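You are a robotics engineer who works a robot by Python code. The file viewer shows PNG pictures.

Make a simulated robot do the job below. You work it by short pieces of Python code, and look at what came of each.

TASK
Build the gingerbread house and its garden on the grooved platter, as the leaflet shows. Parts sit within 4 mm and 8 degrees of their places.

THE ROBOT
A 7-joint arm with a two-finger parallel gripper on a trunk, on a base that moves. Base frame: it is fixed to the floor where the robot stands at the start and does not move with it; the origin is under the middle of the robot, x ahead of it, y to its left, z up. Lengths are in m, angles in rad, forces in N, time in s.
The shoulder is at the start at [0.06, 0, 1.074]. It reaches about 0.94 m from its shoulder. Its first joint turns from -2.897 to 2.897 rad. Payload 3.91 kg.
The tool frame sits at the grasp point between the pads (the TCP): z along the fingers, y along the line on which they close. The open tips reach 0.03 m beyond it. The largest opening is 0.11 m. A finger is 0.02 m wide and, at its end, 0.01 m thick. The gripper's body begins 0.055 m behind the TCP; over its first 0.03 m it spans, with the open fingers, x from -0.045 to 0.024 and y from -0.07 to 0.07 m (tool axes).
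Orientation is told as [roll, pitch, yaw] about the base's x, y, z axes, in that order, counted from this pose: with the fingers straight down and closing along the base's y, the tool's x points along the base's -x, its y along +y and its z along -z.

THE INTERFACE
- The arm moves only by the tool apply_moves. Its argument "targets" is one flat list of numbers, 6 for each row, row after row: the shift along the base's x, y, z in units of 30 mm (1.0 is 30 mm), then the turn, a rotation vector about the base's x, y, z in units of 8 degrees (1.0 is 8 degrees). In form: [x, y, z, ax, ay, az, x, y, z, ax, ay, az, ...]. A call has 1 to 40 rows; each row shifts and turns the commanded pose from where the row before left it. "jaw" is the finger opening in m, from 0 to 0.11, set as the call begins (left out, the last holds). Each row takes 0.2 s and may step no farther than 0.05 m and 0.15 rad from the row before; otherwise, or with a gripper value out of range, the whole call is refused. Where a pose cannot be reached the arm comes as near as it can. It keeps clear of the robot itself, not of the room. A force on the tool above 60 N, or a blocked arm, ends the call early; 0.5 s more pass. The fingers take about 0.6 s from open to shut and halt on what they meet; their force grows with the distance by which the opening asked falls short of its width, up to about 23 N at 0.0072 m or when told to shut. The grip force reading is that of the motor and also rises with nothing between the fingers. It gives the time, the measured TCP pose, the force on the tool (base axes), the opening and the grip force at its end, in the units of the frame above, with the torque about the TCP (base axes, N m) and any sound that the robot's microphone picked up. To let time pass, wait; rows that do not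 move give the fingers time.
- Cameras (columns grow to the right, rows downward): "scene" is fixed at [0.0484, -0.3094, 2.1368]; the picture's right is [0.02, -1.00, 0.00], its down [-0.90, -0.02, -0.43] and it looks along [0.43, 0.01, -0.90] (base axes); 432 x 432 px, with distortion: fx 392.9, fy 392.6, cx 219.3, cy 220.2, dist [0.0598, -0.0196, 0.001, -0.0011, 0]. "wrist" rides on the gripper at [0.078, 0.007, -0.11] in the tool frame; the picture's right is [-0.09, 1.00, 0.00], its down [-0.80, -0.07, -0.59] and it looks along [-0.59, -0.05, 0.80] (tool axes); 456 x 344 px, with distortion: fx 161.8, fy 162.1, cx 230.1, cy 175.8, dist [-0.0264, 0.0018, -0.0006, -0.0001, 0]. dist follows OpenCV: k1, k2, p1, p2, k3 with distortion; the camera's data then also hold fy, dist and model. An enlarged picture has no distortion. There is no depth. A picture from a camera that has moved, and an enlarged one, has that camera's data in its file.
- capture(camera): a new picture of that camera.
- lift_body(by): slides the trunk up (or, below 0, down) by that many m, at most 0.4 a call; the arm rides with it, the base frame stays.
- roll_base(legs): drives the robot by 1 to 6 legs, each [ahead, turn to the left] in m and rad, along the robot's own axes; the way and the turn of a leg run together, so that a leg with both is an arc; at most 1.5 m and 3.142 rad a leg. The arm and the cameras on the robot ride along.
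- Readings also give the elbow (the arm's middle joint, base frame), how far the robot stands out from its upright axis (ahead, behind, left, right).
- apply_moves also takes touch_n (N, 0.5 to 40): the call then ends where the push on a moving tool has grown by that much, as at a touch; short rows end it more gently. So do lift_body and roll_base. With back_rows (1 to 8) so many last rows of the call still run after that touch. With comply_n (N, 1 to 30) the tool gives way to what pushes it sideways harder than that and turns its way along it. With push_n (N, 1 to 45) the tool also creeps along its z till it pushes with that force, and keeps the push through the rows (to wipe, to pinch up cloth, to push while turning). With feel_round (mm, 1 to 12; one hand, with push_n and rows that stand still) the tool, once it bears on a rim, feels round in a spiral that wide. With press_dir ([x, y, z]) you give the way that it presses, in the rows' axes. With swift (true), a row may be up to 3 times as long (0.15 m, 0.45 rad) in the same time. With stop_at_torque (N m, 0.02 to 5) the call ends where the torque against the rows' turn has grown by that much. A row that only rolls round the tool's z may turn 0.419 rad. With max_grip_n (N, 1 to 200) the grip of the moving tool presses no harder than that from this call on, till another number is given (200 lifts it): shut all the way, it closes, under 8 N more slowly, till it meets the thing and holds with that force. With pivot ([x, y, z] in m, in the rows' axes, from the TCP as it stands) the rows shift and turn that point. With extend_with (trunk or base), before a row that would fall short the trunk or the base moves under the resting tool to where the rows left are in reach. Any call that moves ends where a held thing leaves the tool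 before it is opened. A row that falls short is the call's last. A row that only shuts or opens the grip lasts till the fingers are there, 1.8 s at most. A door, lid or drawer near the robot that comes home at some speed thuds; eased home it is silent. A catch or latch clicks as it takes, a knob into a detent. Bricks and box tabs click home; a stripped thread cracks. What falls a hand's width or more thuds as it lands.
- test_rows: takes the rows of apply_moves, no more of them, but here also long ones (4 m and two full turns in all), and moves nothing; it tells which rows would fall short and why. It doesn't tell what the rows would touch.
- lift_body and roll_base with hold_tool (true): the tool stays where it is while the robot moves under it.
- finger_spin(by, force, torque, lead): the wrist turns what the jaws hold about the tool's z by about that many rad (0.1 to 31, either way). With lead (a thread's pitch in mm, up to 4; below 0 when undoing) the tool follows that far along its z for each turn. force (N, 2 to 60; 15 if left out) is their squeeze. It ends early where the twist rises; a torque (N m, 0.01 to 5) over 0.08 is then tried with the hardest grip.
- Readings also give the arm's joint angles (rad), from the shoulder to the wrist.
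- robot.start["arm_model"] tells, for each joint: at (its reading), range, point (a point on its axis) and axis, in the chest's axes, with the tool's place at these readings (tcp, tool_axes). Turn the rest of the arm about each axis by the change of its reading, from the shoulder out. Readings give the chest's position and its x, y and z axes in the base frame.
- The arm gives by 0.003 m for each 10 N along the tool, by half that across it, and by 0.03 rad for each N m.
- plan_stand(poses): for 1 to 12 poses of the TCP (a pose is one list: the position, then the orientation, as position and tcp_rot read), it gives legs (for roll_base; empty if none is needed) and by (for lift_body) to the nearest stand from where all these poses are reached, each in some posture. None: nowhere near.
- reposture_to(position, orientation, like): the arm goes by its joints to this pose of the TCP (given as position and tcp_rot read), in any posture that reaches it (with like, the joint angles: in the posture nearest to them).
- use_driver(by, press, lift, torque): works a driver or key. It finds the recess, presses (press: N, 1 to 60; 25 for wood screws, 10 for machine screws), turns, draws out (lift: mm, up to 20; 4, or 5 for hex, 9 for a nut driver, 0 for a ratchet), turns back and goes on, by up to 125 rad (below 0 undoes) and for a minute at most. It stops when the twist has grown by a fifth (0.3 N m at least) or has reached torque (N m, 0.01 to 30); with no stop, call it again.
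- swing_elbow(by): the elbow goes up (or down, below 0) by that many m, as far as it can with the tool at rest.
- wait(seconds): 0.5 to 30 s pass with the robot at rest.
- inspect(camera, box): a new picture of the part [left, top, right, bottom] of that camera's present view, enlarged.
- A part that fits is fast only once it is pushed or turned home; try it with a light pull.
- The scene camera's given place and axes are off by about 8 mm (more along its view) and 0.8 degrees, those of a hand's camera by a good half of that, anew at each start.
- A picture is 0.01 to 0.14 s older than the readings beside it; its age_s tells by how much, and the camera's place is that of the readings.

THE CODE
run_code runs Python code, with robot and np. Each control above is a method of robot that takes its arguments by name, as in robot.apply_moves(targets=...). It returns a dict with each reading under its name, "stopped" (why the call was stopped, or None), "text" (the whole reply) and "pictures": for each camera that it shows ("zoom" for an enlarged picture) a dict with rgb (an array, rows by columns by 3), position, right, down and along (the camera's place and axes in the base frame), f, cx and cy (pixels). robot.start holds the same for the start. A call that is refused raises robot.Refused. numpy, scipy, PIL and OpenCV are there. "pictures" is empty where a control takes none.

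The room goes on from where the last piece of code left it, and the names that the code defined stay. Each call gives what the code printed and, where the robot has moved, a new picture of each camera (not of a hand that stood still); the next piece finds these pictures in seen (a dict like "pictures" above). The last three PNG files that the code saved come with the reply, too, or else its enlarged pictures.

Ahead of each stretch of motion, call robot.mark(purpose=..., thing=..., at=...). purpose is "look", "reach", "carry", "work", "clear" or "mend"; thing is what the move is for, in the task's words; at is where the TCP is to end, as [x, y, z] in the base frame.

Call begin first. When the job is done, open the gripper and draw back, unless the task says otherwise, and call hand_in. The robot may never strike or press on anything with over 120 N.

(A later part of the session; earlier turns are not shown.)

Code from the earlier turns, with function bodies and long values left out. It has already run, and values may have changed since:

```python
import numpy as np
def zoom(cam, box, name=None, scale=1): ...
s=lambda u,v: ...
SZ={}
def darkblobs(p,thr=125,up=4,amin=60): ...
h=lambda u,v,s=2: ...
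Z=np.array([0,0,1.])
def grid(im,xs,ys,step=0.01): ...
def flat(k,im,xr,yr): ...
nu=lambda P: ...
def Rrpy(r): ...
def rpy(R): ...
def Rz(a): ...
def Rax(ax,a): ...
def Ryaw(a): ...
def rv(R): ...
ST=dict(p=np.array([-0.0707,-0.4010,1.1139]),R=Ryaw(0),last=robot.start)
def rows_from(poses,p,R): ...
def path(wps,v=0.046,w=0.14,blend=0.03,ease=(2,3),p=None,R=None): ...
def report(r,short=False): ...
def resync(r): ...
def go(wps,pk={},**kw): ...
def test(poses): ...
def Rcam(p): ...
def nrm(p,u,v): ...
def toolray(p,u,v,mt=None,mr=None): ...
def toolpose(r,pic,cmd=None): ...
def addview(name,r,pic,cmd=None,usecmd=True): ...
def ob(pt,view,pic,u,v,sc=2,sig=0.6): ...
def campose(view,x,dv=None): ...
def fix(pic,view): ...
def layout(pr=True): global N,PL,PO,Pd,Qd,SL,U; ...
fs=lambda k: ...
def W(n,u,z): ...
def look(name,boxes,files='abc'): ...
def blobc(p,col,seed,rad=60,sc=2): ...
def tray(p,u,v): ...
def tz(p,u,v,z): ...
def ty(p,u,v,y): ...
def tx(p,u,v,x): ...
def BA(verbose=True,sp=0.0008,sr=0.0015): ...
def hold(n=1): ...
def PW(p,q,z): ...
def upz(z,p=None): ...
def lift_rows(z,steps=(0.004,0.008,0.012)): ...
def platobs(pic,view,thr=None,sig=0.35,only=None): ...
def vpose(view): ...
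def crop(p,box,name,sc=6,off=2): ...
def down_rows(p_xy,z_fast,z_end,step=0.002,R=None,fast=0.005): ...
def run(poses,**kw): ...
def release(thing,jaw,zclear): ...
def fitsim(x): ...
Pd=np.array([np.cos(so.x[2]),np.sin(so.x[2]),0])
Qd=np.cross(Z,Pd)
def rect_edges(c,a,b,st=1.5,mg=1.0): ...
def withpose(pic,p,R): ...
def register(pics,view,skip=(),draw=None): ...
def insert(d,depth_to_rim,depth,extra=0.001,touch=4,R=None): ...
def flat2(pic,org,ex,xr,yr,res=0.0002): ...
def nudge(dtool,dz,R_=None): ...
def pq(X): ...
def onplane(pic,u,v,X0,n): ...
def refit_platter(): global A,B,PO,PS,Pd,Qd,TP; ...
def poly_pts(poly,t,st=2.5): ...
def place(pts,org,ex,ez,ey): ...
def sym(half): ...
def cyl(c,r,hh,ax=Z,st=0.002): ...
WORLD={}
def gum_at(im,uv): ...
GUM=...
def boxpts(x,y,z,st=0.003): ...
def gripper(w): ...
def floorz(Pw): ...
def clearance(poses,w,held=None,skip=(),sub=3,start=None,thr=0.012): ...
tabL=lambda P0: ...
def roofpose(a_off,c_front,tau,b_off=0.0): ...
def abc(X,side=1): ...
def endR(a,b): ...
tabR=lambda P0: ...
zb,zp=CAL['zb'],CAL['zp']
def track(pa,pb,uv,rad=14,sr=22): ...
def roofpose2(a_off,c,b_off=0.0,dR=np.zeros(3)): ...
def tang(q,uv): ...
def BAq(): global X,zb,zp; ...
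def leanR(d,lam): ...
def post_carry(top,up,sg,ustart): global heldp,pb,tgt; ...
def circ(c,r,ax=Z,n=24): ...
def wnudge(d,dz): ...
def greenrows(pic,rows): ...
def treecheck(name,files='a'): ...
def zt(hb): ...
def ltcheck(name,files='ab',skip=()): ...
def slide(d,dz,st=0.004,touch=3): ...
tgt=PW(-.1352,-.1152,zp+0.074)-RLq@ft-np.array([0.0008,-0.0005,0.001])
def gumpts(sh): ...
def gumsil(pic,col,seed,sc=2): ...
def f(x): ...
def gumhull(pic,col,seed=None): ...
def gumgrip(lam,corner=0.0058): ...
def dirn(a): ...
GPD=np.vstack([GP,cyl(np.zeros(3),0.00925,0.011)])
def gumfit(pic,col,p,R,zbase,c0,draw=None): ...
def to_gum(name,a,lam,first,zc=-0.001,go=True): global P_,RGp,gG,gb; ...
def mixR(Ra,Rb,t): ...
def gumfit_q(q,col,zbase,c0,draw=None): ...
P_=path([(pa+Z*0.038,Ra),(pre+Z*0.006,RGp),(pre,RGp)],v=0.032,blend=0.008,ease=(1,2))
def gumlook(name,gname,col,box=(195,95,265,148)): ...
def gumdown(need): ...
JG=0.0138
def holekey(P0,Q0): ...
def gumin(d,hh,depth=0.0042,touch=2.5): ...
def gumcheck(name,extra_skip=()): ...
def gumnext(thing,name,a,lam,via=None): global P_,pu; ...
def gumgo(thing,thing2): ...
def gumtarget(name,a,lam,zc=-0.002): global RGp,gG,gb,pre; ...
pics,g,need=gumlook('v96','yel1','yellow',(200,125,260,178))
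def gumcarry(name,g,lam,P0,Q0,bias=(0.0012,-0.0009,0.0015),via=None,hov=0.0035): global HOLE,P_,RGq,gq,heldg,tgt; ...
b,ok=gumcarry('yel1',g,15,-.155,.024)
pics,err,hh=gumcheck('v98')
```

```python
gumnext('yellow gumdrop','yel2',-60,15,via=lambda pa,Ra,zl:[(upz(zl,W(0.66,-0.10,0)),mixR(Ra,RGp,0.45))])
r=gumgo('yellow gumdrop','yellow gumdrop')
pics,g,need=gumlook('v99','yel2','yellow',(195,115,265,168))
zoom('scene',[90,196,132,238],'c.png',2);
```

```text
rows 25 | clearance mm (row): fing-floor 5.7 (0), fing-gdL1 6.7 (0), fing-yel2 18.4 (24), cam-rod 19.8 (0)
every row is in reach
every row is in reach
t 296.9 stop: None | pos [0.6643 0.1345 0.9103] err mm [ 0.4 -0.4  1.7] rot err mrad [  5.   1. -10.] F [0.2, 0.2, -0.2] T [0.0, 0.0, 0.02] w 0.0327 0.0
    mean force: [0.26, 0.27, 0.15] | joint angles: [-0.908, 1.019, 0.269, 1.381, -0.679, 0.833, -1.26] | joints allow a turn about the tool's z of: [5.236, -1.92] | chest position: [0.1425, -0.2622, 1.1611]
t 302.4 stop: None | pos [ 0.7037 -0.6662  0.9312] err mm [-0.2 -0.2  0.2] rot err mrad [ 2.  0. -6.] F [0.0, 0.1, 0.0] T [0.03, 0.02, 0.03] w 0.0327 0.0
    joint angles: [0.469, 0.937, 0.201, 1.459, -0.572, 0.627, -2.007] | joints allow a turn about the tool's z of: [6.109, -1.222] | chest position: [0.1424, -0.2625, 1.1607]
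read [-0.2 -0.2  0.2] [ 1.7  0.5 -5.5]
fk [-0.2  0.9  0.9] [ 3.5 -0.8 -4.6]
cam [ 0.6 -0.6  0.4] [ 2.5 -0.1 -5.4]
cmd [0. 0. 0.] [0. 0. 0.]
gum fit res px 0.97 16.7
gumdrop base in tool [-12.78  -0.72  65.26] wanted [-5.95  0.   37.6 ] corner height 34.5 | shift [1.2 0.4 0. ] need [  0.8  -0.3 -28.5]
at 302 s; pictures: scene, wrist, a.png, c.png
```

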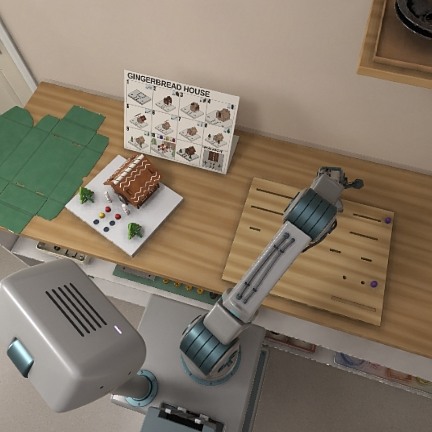

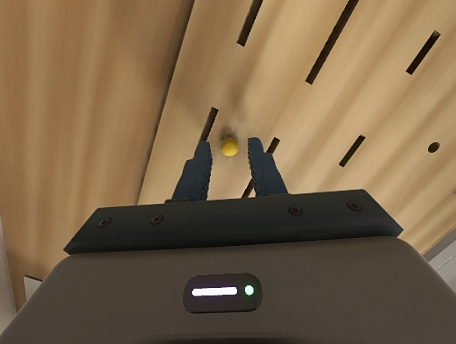

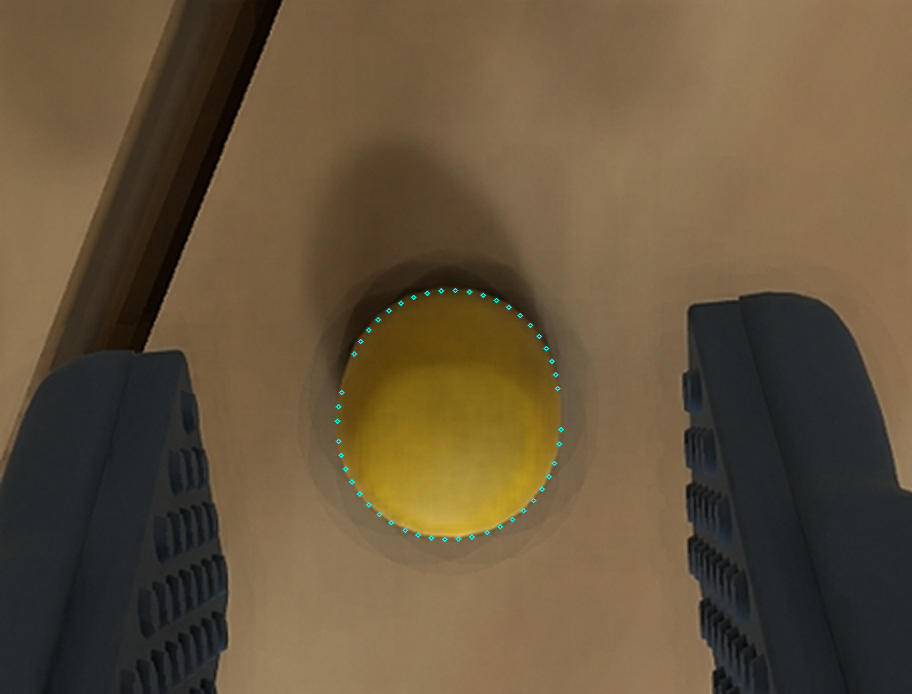

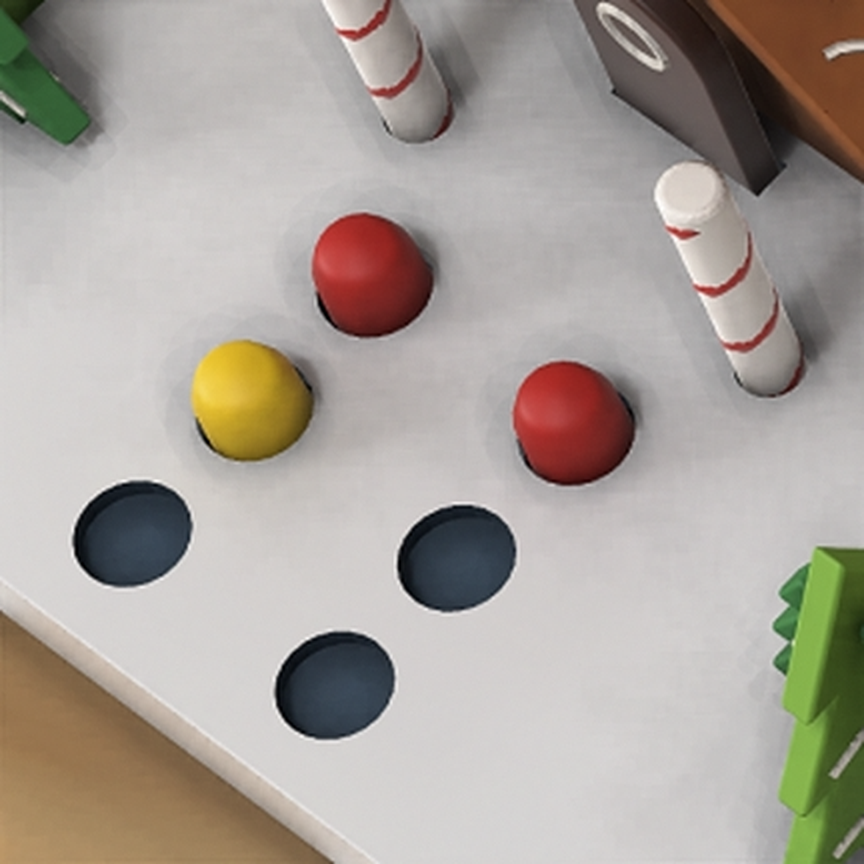

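```python
r=gumdown(need*[0.6,0.6,1]+Z*0.0003)
r=run(hold(1),jaw=JG)
pics,g,need=gumlook('v100','yel2','yellow',(200,125,260,178))
```

```text
t 303.7 stop: None | pos [ 0.7048 -0.668   0.9054] err mm [ 0.4 -1.8  2.6] rot err mrad [ 1.  1. -5.] F [-0.3, 0.1, 1.0] T [0.01, 0.0, 0.01] w 0.0327 0.2
    joint angles: [0.459, 0.99, 0.183, 1.442, -0.588, 0.59, -1.99] | joints allow a turn about the tool's z of: [6.109, -1.222] | chest position: [0.1425, -0.2625, 1.1607]
t 304.4 stop: None | pos [ 0.704  -0.6672  0.9044] err mm [-0.4 -1.   1.6] rot err mrad [ 1.  1. -5.] F [0.2, -0.3, -0.6] T [0.04, 0.0, 0.0] w 0.0175 11.2
    mean force: [0.21, 0.18, -0.22] | joint angles: [0.459, 0.988, 0.182, 1.445, -0.588, 0.588, -1.99] | joints allow a turn about the tool's z of: [6.109, -1.222] | chest position: [0.1425, -0.2625, 1.1607]
read [-0.4 -1.   1.6] [ 0.5  1.1 -4.8]
fk [-0.8 -0.9  1.5] [ 2.1 -0.3 -3.2]
cam [ 1.2 -1.   1.3] [ 2.7  1.1 -2. ]
cmd [0. 0. 0.] [0. 0. 0.]
gum fit res px 2.24 43.3
gumdrop base in tool [-6.69 -0.09 38.7 ] wanted [-5.95  0.   37.6 ] corner height 7.3 | shift [ 0.8 -0.1  0. ] need [-0.   0.4 -1.3]
at 304 s; pictures: scene, wrist, a.png
```

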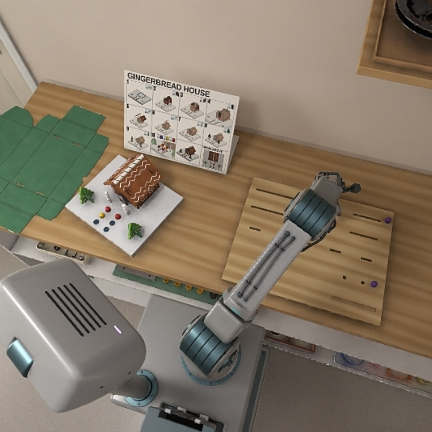

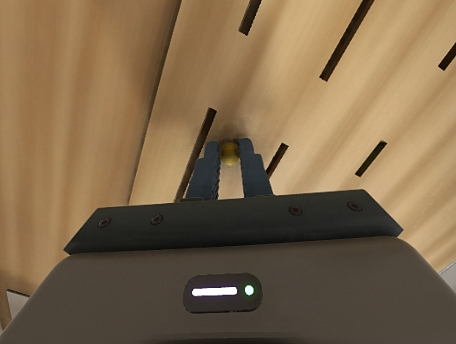

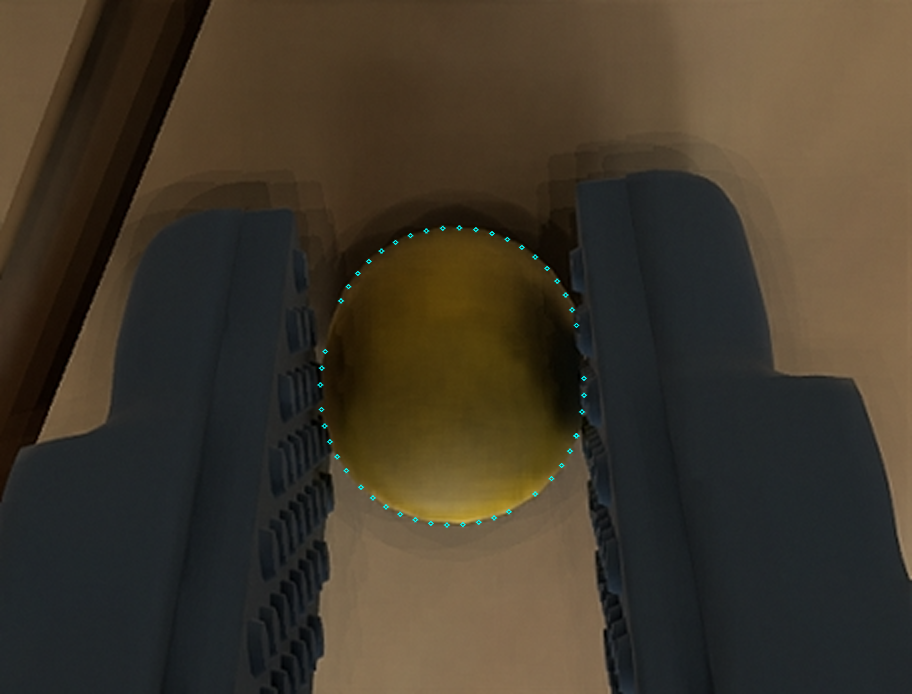

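```python
b,ok=gumcarry('yel2',g,15,-.155,-.024,bias=(0.0007,-0.0013,0.0015),via=lambda pa,Ra,R,zl:[(upz(zl,W(0.66,-0.10,0)),mixR(Ra,R,0.55))])
assert ok and min(v[0] for k,v in b.items() if k[1]!='floor')>0.007
robot.mark(purpose='carry',thing='yellow gumdrop',at=list(tgt-Z*0.0085))
r=run(P_)
pics,err,hh=gumcheck('v101')
```

```text
rows 26 | clearance mm (row): held-floor 2.0 (25), fing-floor 9.6 (25), fing-gdR0 11.7 (25), held-gdR0 12.9 (25)
every row is in reach
every row is in reach
t 309.9 stop: None | pos [0.6368 0.0955 0.9168] err mm [-0.8  0.3  0.7] rot err mrad [ 1. -5. -4.] F [-0.7, 0.6, 0.2] T [-0.05, 0.0, 0.03] w 0.0174 11.5
    joint angles: [-0.883, 0.911, 0.257, 1.597, -0.724, 0.733, -1.189] | joints allow a turn about the tool's z of: [5.411, -2.094] | chest position: [0.1425, -0.2621, 1.1608]
read [-0.8  0.3  0.7] [ 1.4 -4.8 -4. ]
fk [-0.8 -0.3  0.1] [ 2.4 -2.5 -6.6]
cam [0.1 1.  0.7] [ 3.2 -2.2 -4.4]
cmd [0. 0. 0.] [0. 0. 0.]
reg n 143 med res mm 0.044 dx [ 0.52 -0.28  1.02 -0.13  0.05  0.03  0.02] | actual-cmd [0.04 0.08 1.53] [ 2.2 -3.2 -5. ]
base [-156.28  -23.1     3.54] err P,Q [ 1.28 -0.9 ] corner 10.8
at 310 s; pictures: scene, wrist, a.png
```

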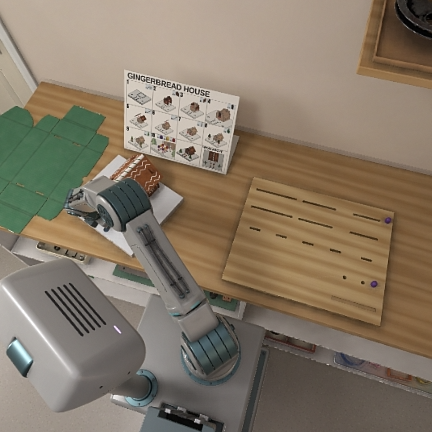

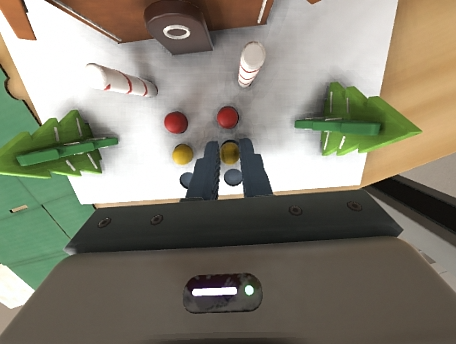

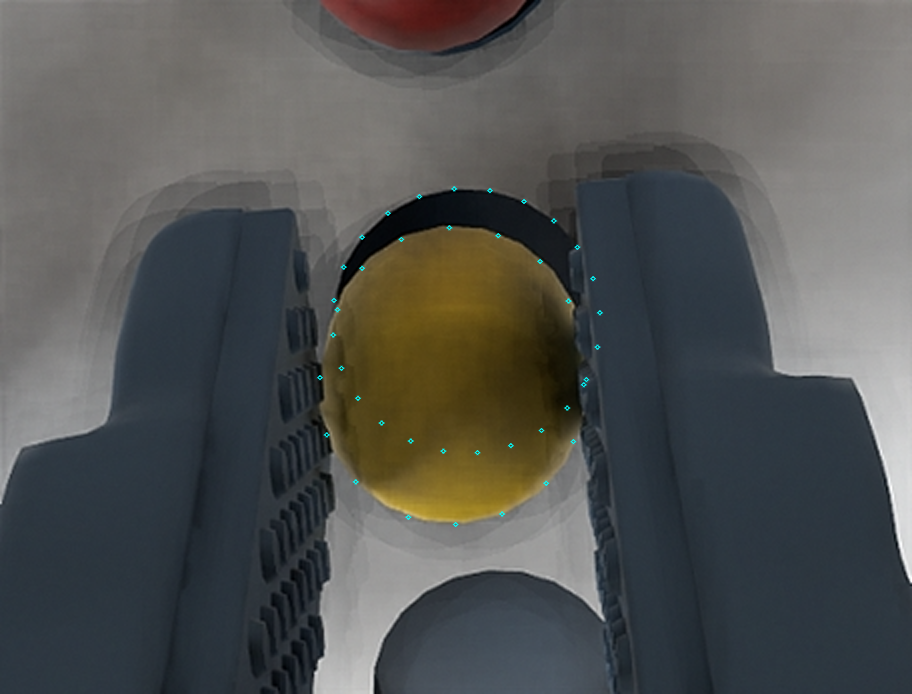

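```python
r=wnudge(err*0.65,0.002)
pics,err,hh=gumcheck('v102')
```

```text
t 310.6 stop: None | pos [0.6374 0.0947 0.9144] err mm [-0.5  0.5  0.3] rot err mrad [ 2. -3. -4.] F [-0.7, -0.7, -0.4] T [0.01, 0.03, -0.01] w 0.0174 10.6
    joint angles: [-0.881, 0.913, 0.257, 1.597, -0.726, 0.73, -1.19] | joints allow a turn about the tool's z of: [5.411, -2.094] | chest position: [0.1427, -0.2621, 1.1608]
read [-0.5  0.5  0.3] [ 2.5 -3.2 -4. ]
fk [-0.2  0.1  0.9] [ 3.3 -2.3 -5.3]
cam [1.3 0.9 1.7] [ 4.3 -2.7 -7.3]
cmd [0. 0. 0.] [0. 0. 0.]
reg n 142 med res mm 0.051 dx [-0.2  -0.3   0.21 -0.1   0.09  0.56 -0.01] | actual-cmd [-0.02  0.21  1.19] [ 3.3 -2.6 -5. ]
base [-155.61  -23.59    1.19] err P,Q [ 0.61 -0.41] corner 8.5
at 311 s; pictures: scene, wrist, a.png
```

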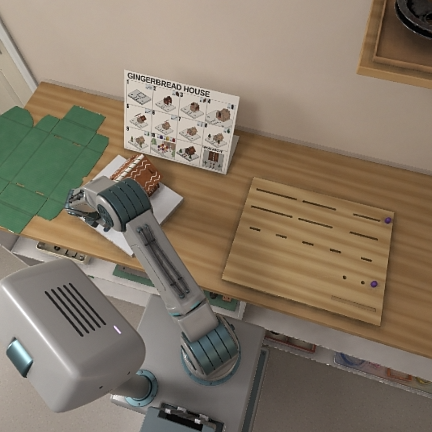

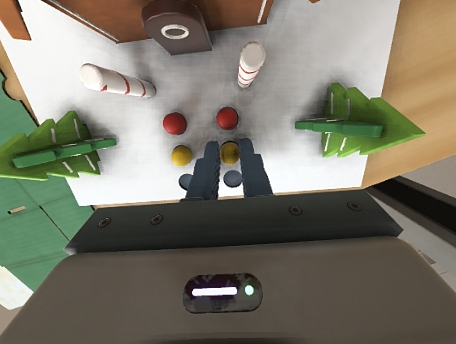

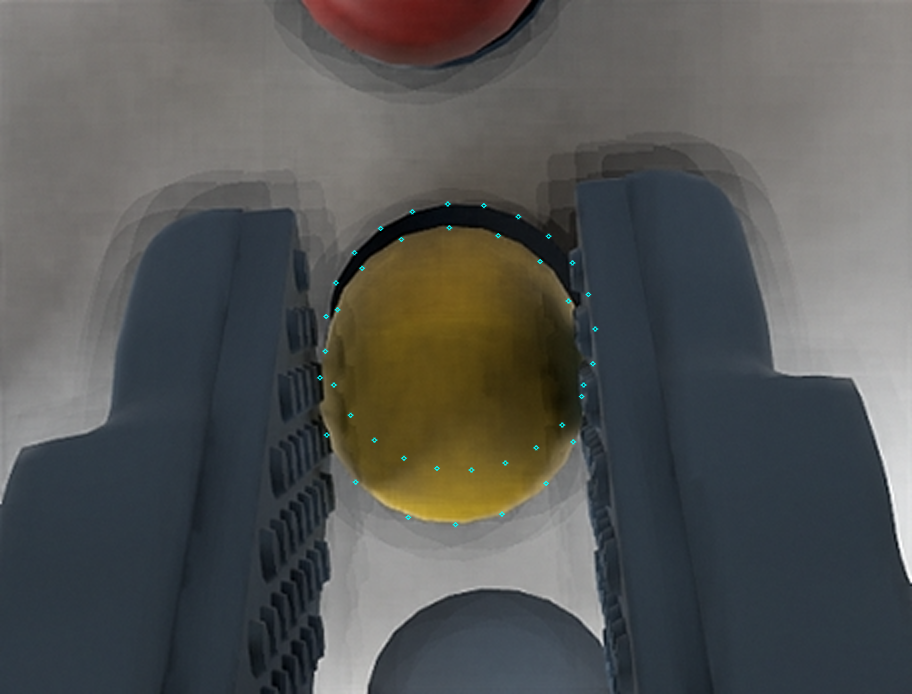

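```python
r=gumin(err*0.65,hh,depth=0.006)
pics,err,hh=gumcheck('v103')
```

```text
t 312.2 stop: stopped in row 4: the force on the tool changed by as much as was asked; the commanded pose now lies on the row's line, as far along as the tool got | pos [0.6389 0.0933 0.9091] err mm [ 0.8 -0.5  0.3] rot err mrad [ 2. -3. -4.] F [0.2, -0.1, 0.2] T [-0.01, -0.03, 0.01] w 0.0174 10.7
read [ 0.8 -0.5  0.3] [ 2.5 -3.2 -4. ]
fk [ 0.5 -0.4  0.8] [ 3.5 -4.  -8. ]
cam [1.4 0.1 1.1] [ 4.2 -1.8 -3.5]
cmd [0. 0. 0.] [0. 0. 0.]
reg n 117 med res mm 0.053 dx [-0.54  0.08 -0.26 -0.06  0.06  0.02  0.03] | actual-cmd [ 0.34 -0.18  0.48] [ 3.3 -2.9 -5.1]
base [-154.68  -23.96   -4.82] err P,Q [-0.32 -0.04] corner 2.4
at 312 s; pictures: scene, wrist, a.png
```

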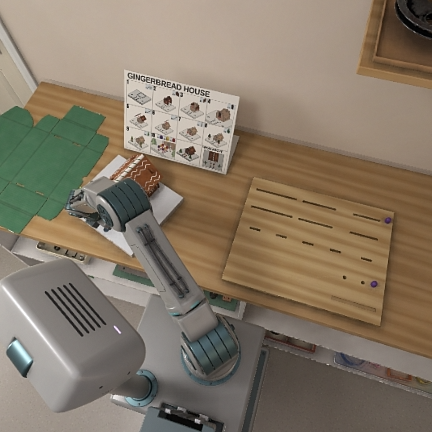

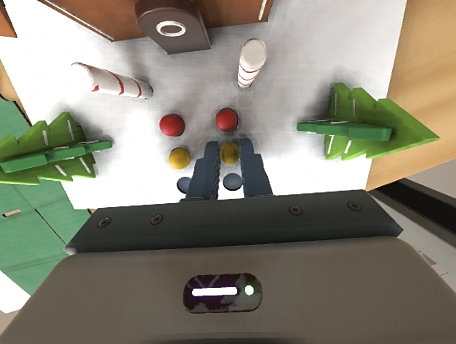

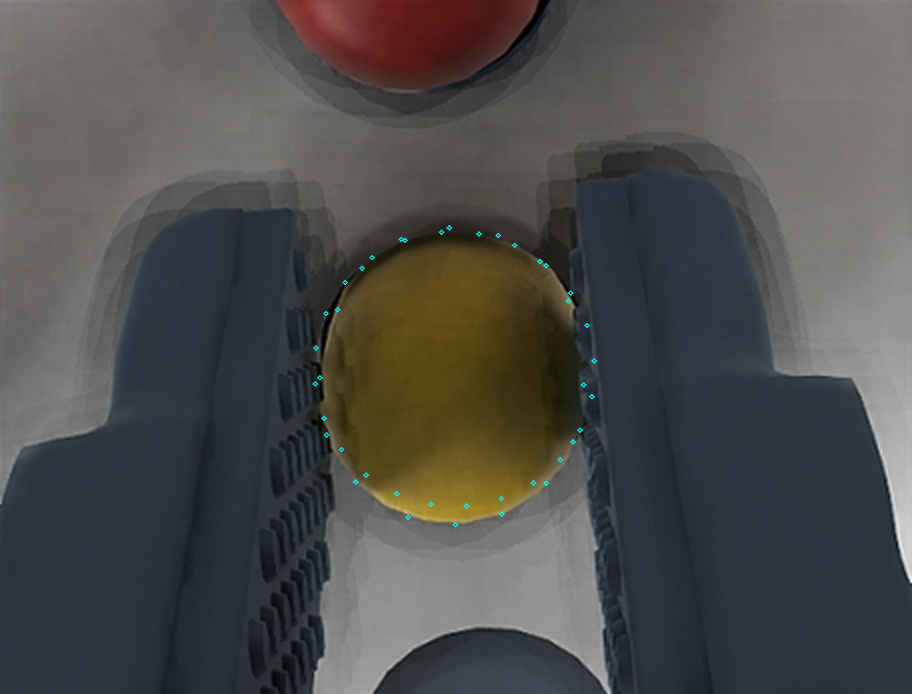

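```python
SZ['p2']=zoom('scene',[372,204,404,236],'a.png',2)
c=gumfit_q(fs('p2'),'purple',zb,GUM['pur2'],'a.png'); print((c-GUM['pur2'])*1000)
for lam in (18,21,24,27):
    gumtarget('pur2',-36,lam)
    wr=gG-RGp[:,2]*0.205; sh=W(0.2665,-0.217,1.16)
    t=robot.test_rows(targets=rows_from([(upz(1.0),ST['R']),(W(0.66,-0.10,0.98),ST['R']),(pre+Z*0.012,RGp),(gG,RGp)],ST['p'],ST['R']))
    print(lam,np.linalg.norm(wr-sh),t['text'][:250])
```

```text
gum fit res px 0.59 1.8
[ 0.0382 -0.8087  0.    ]
18 0.7053901663736282 every row is in reach
21 0.6941000575239256 every row is in reach
24 0.68312607847895 every row is in reach
27 0.6725138482093622 every row is in reach
at 312 s; pictures: scene, wrist, a.png
```

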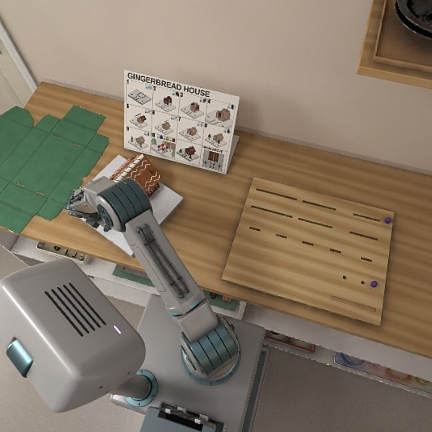

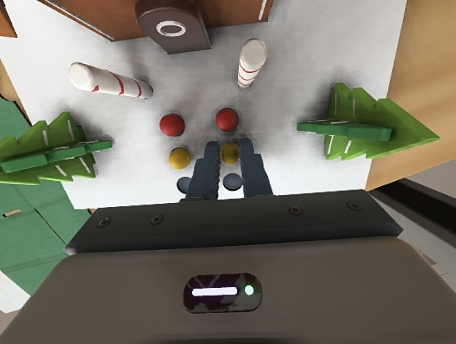

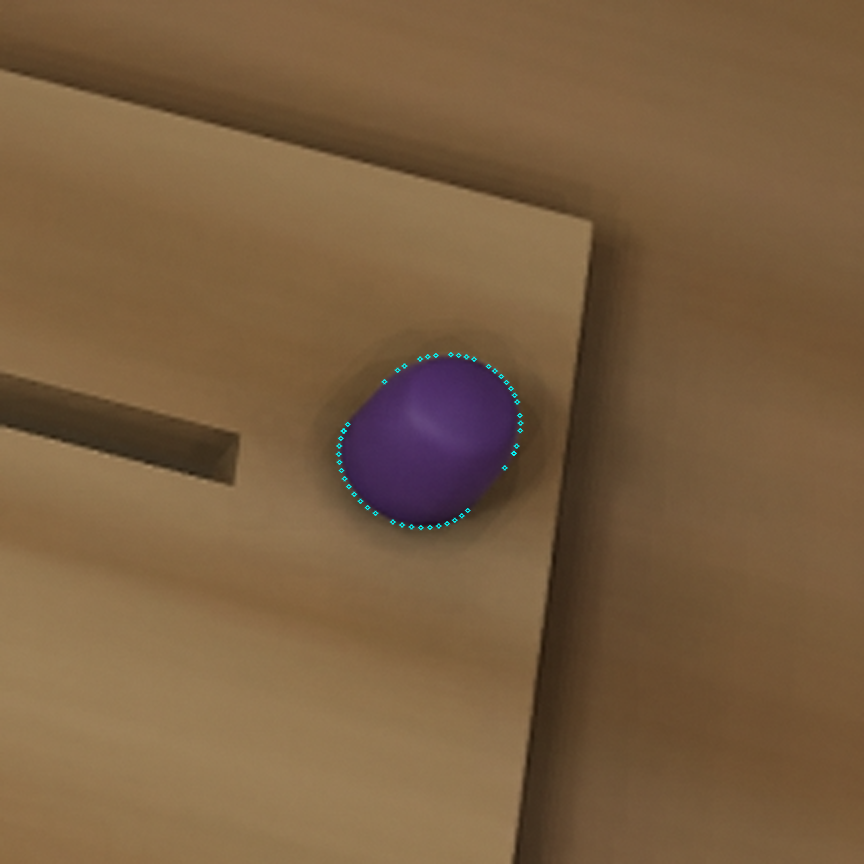

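```python
GUM['pur2']=GUM['pur2']+np.array([0,-0.0004,0]); WORLD['pur2']=GPD+GUM['pur2']
gumnext('yellow gumdrop','pur2',-48,19,via=lambda pa,Ra,zl:[(upz(zl,W(0.675,-0.10,0)),mixR(Ra,RGp,0.4))])
r=gumgo('yellow gumdrop','purple gumdrop')
pics,g,need=gumlook('v104','pur2','purple',(195,118,265,171))
zoom('scene',[90,196,132,238],'c.png',2);
```

```text
rows 28 | clearance mm (row): fing-floor 6.0 (0), fing-gdR1 6.7 (0), fing-pur2 18.3 (27), cam-rod 20.9 (0)
every row is in reach
every row is in reach
t 312.8 stop: None | pos [0.6389 0.0936 0.9089] err mm [ 0.8 -0.2  0.1] rot err mrad [ 2. -3. -4.] F [0.9, -0.2, 0.0] T [-0.01, 0.01, 0.05] w 0.0323 0.1
    mean force: [-0.48, -0.15, 0.22] | joint angles: [-0.885, 0.925, 0.251, 1.593, -0.731, 0.721, -1.185] | joints allow a turn about the tool's z of: [5.411, -2.094] | chest position: [0.1425, -0.2622, 1.1608]
t 318.8 stop: None | pos [ 0.6834 -0.8766  0.9315] err mm [ 1.  -2.3  0.5] rot err mrad [ 1. -1. -4.] F [0.2, 0.7, 0.4] T [-0.01, 0.01, 0.0] w 0.0323 0.0
    joint angles: [0.761, 1.278, 0.421, 0.78, -0.614, 0.85, -2.646] | joints allow a turn about the tool's z of: [6.109, -0.349] | chest position: [0.1425, -0.2636, 1.1611]
read [ 1.  -2.3  0.5] [ 1.  -0.6 -3.7]
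fk [-0.1 -2.9  0.7] [ 0.3  0.6 -3.6]
cam [ 2.1 -1.4  1. ] [ 0.6  0.6 -3.7]
cmd [0. 0. 0.] [0. 0. 0.]
gum fit res px 0.32 1.5
gumdrop base in tool [-16.88   0.17  64.68] wanted [-6.59  0.   37.82] corner height 34.7 | shift [ 0.7 -0.8  0. ] need [ -0.6   0.8 -28.7]
at 319 s; pictures: scene, wrist, a.png, c.png
```

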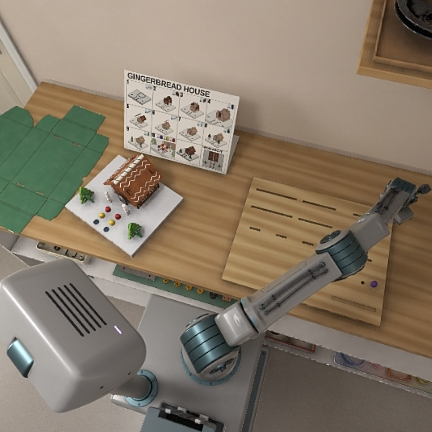

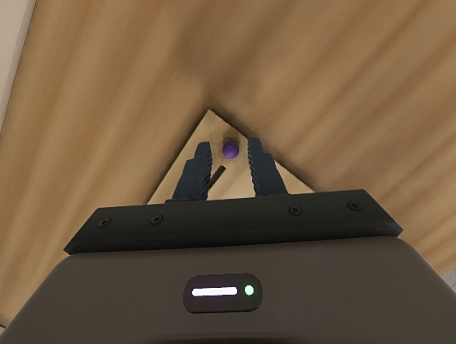

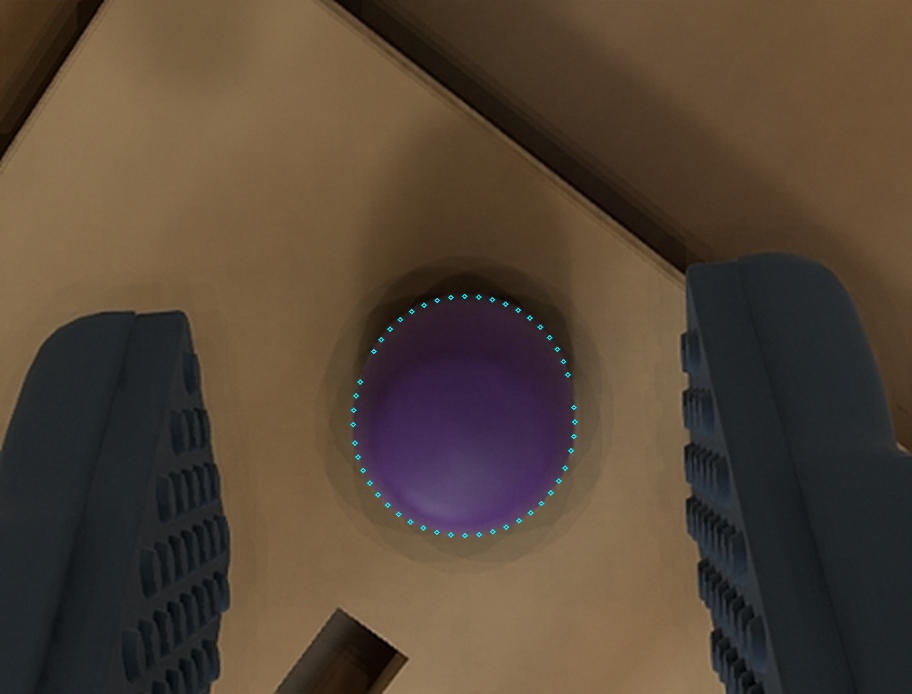

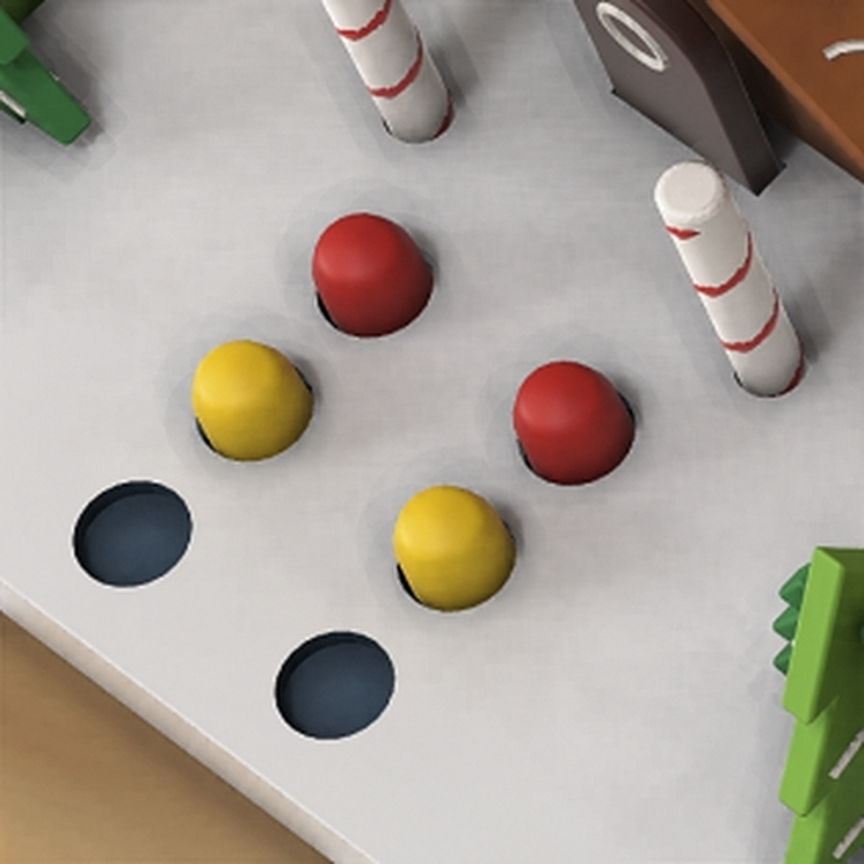

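```python
r=gumdown(need*[0.6,0.6,1]-Z*0.0003)
r=run(hold(1),jaw=JG)
pics,g,need=gumlook('v105','pur2','purple',(200,125,260,178))
```

```text
t 320.1 stop: None | pos [ 0.6838 -0.8733  0.9009] err mm [ 1.7  0.5 -1.1] rot err mrad [-3. -1. -1.] F [1.3, -0.6, 0.2] T [0.01, -0.02, 0.0] w 0.0323 0.1
    joint angles: [0.752, 1.323, 0.408, 0.773, -0.623, 0.81, -2.634] | joints allow a turn about the tool's z of: [6.109, -0.349] | chest position: [0.1426, -0.2634, 1.1611]
t 320.8 stop: None | pos [ 0.6838 -0.8736  0.9011] err mm [ 1.7  0.2 -0.9] rot err mrad [-3. -1. -1.] F [-0.5, 0.6, -0.7] T [0.0, 0.02, 0.03] w 0.0181 11.9
    mean force: [-0.13, -0.01, 0.28] | joint angles: [0.752, 1.323, 0.408, 0.771, -0.623, 0.81, -2.635] | joints allow a turn about the tool's z of: [6.109, -0.349] | chest position: [0.1425, -0.2635, 1.1611]
read [ 1.7  0.2 -0.9] [-3.4 -0.7 -1.3]
fk [ 1.6 -1.2  0.2] [-2.3 -0.2 -1.8]
cam [2.1 0.4 0.6] [ 0.3 -0.5 -1.3]
cmd [0. 0. 0.] [0. 0. 0.]
gum fit res px 1.67 6.7
gumdrop base in tool [-6.01 -0.19 36.88] wanted [-6.59  0.   37.82] corner height 4.9 | shift [2.  0.6 0. ] need [ 0.3 -0.1  1.1]
at 321 s; pictures: scene, wrist, a.png
```

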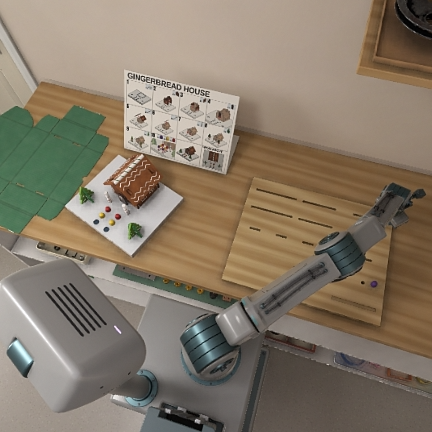

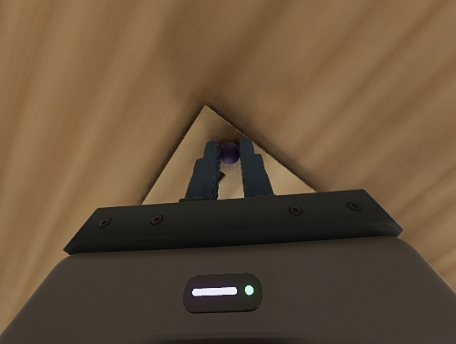

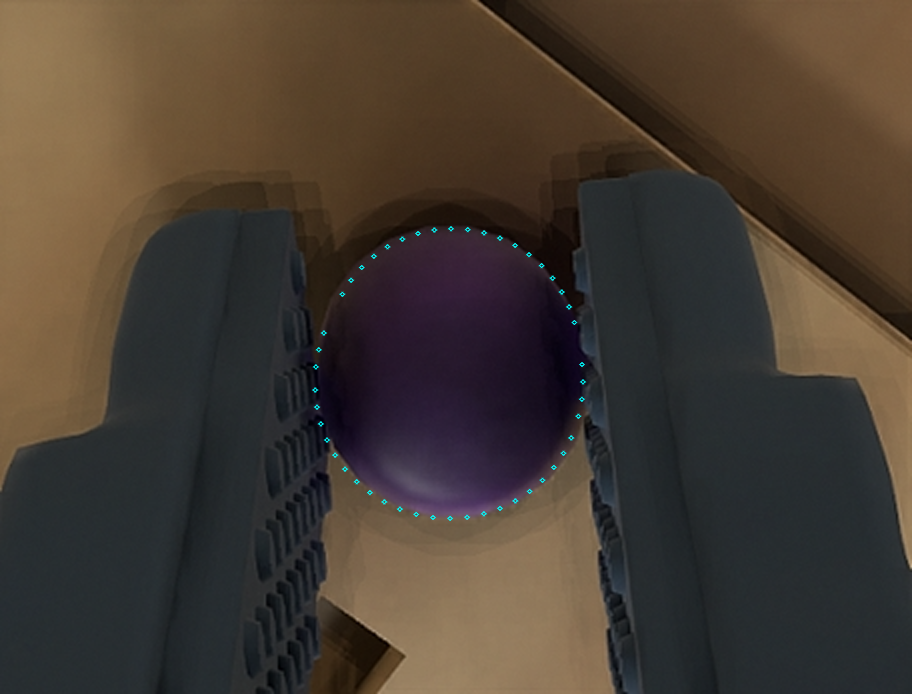

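```python
g[1]=0.0
b,ok=gumcarry('pur2',g,19,-.185,.024,bias=(0.0006,-0.0008,0.0013),via=lambda pa,Ra,R,zl:[(upz(zl,W(0.675,-0.10,0)),mixR(Ra,R,0.6))])
assert ok and min(v[0] for k,v in b.items() if k[1]!='floor')>0.007
robot.mark(purpose='carry',thing='purple gumdrop',at=list(tgt-Z*0.0075))
r=run(P_)
pics,err,hh=gumcheck('v106')
```

```text
rows 31 | clearance mm (row): held-floor 2.2 (30), fing-floor 7.4 (30), fing-gdL1 12.0 (30), held-gdL1 12.5 (30)
every row is in reach
every row is in reach
t 327.5 stop: None | pos [0.6384 0.1525 0.9139] err mm [ 0.1 -0.4 -0.1] rot err mrad [ 4. -2. -6.] F [0.3, 0.5, 0.1] T [-0.01, 0.02, 0.0] w 0.0181 11.3
    joint angles: [-1.011, 1.0, 0.218, 1.408, -0.716, 0.843, -1.157] | joints allow a turn about the tool's z of: [5.236, -2.094] | chest position: [0.1426, -0.2631, 1.1613]
read [ 0.1 -0.4 -0.1] [ 4.2 -2.2 -6.4]
fk [-0.3 -1.8 -0.3] [ 4.1 -2.7 -3.5]
cam [ 2.3 -1.   0.2] [ 4.5 -1.9 -2.5]
cmd [0. 0. 0.] [0. 0. 0.]
reg n 91 med res mm 0.065 dx [-0.05  0.11 -0.14 -0.13  0.08 -0.49  0.1 ] | actual-cmd [ 0.68 -0.94 -0.17] [ 4.1 -2.2 -4.6]
base [-184.88   24.12    2.02] err P,Q [-0.12 -0.12] corner 6.9
at 328 s; pictures: scene, wrist, a.png
```

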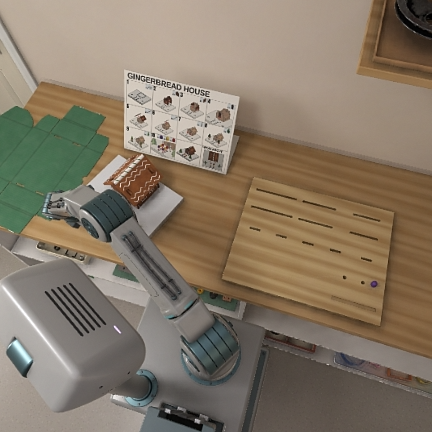

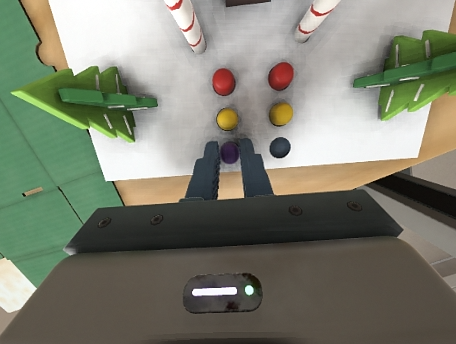

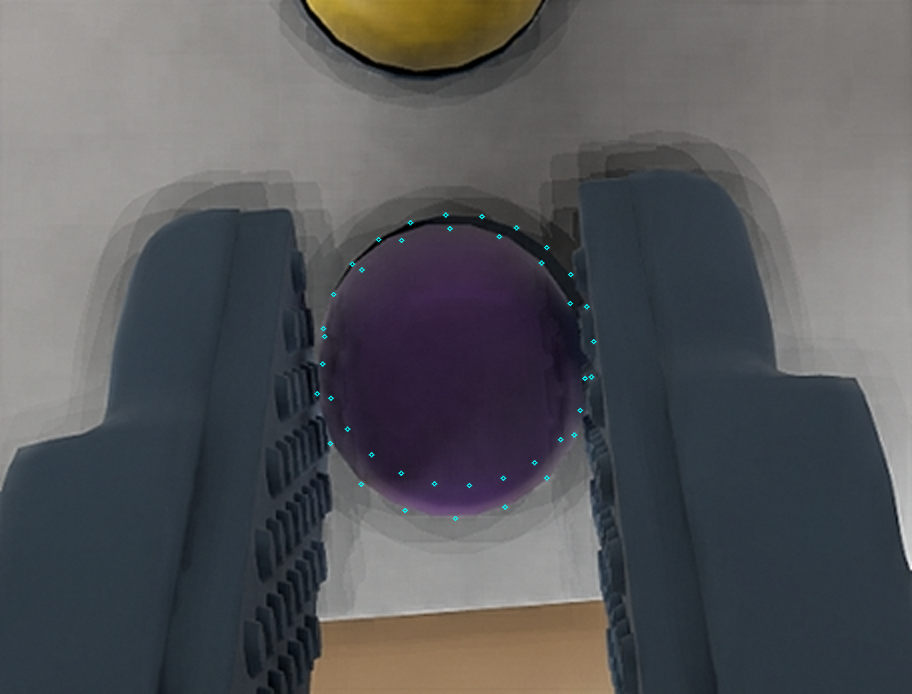

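```python
r=gumin(-0.0001*Pd-0.0002*Qd,hh,depth=0.004)
pics,err,hh=gumcheck('v107')
```

```text
t 328.9 stop: stopped in row 4: the force on the tool changed by as much as was asked; the commanded pose now lies on the row's line, as far along as the tool got | pos [0.6384 0.1522 0.9091] err mm [ 0.3 -0.6 -0.1] rot err mrad [ 4. -2. -5.] F [-0.8, -1.6, -0.1] T [-0.01, 0.01, -0.01] w 0.0175 11.2
read [ 0.3 -0.6 -0.1] [ 4.2 -2.2 -5.4]
fk [ 0.9 -1.2  0.9] [ 4.3 -3.2 -6.3]
cam [ 3.6  0.1 -0.2] [ 4.2 -2.1 -4.6]
cmd [0. 0. 0.] [0. 0. 0.]
reg n 91 med res mm 0.071 dx [-1.22  0.04 -1.4  -0.12  0.12 -0.15 -0.18] | actual-cmd [ 0.41 -0.5  -1.19] [ 4.1 -2.4 -5.6]
base [-185.44   24.12   -3.79] err P,Q [ 0.44 -0.12] corner 1.1
at 329 s; pictures: scene, wrist, a.png
```

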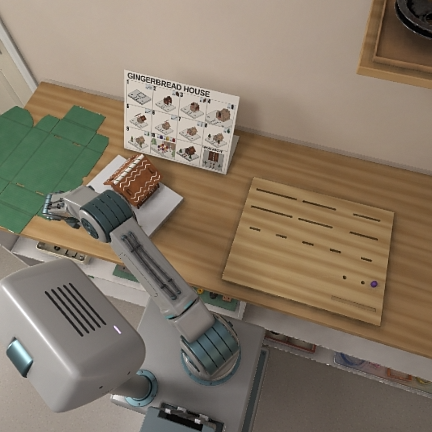

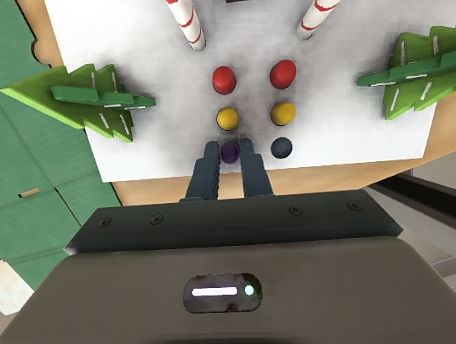

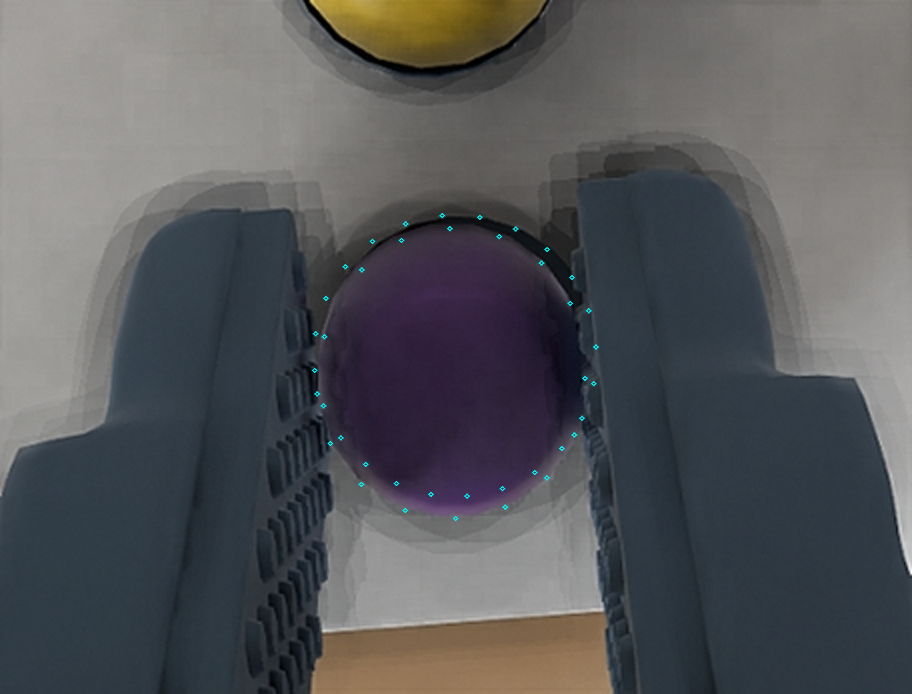

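```python
gumnext('purple gumdrop','pur1',-90,12,via=lambda pa,Ra,zl:[(upz(zl,W(0.655,-0.20,0)),mixR(Ra,RGp,0.55))])
r=gumgo('purple gumdrop','purple gumdrop')
pics,g,need=gumlook('v108','pur1','purple',(195,112,265,165))
zoom('scene',[90,196,132,238],'c.png',2);
```

```text
rows 27 | clearance mm (row): fing-floor 6.4 (0), fing-gdL2 6.9 (0), fing-pur1 18.6 (26)
every row is in reach
every row is in reach
t 329.4 stop: None | pos [0.6386 0.1517 0.9092] err mm [ 0.5 -1.1  0. ] rot err mrad [ 3. -2. -6.] F [0.5, -0.4, -0.3] T [-0.01, 0.04, 0.0] w 0.0316 0.2
    mean force: [-0.41, -0.32, -0.18] | joint angles: [-1.012, 1.009, 0.216, 1.403, -0.717, 0.84, -1.155] | joints allow a turn about the tool's z of: [5.236, -2.094] | chest position: [0.1427, -0.2631, 1.1613]
t 335.3 stop: None | pos [ 0.4507 -0.7968  0.9315] err mm [-0.4 -1.3  0.6] rot err mrad [ 2. -6. -7.] F [-0.2, -0.1, -0.7] T [0.03, -0.02, -0.03] w 0.0316 0.2
    joint angles: [0.909, 0.834, 0.14, 1.676, -0.489, 0.532, -1.976] | joints allow a turn about the tool's z of: [6.109, -1.396] | chest position: [0.1425, -0.2635, 1.1614]
read [-0.4 -1.3  0.6] [ 2.  -5.6 -6.9]
fk [ 0.3 -1.7 -0.1] [ 1.4 -5.8 -4.7]
cam [ 0.8 -1.9 -1.7] [ 1.7 -6.7 -5.1]
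cmd [0. 0. 0.] [0. 0. 0.]
gum fit res px 0.93 3.5
gumdrop base in tool [-11.22   1.04  64.41] wanted [-4.89  0.   37.52] corner height 33.6 | shift [ 0.1 -0.   0. ] need [ -0.7   0.9 -27.6]
at 335 s; pictures: scene, wrist, a.png, c.png
```

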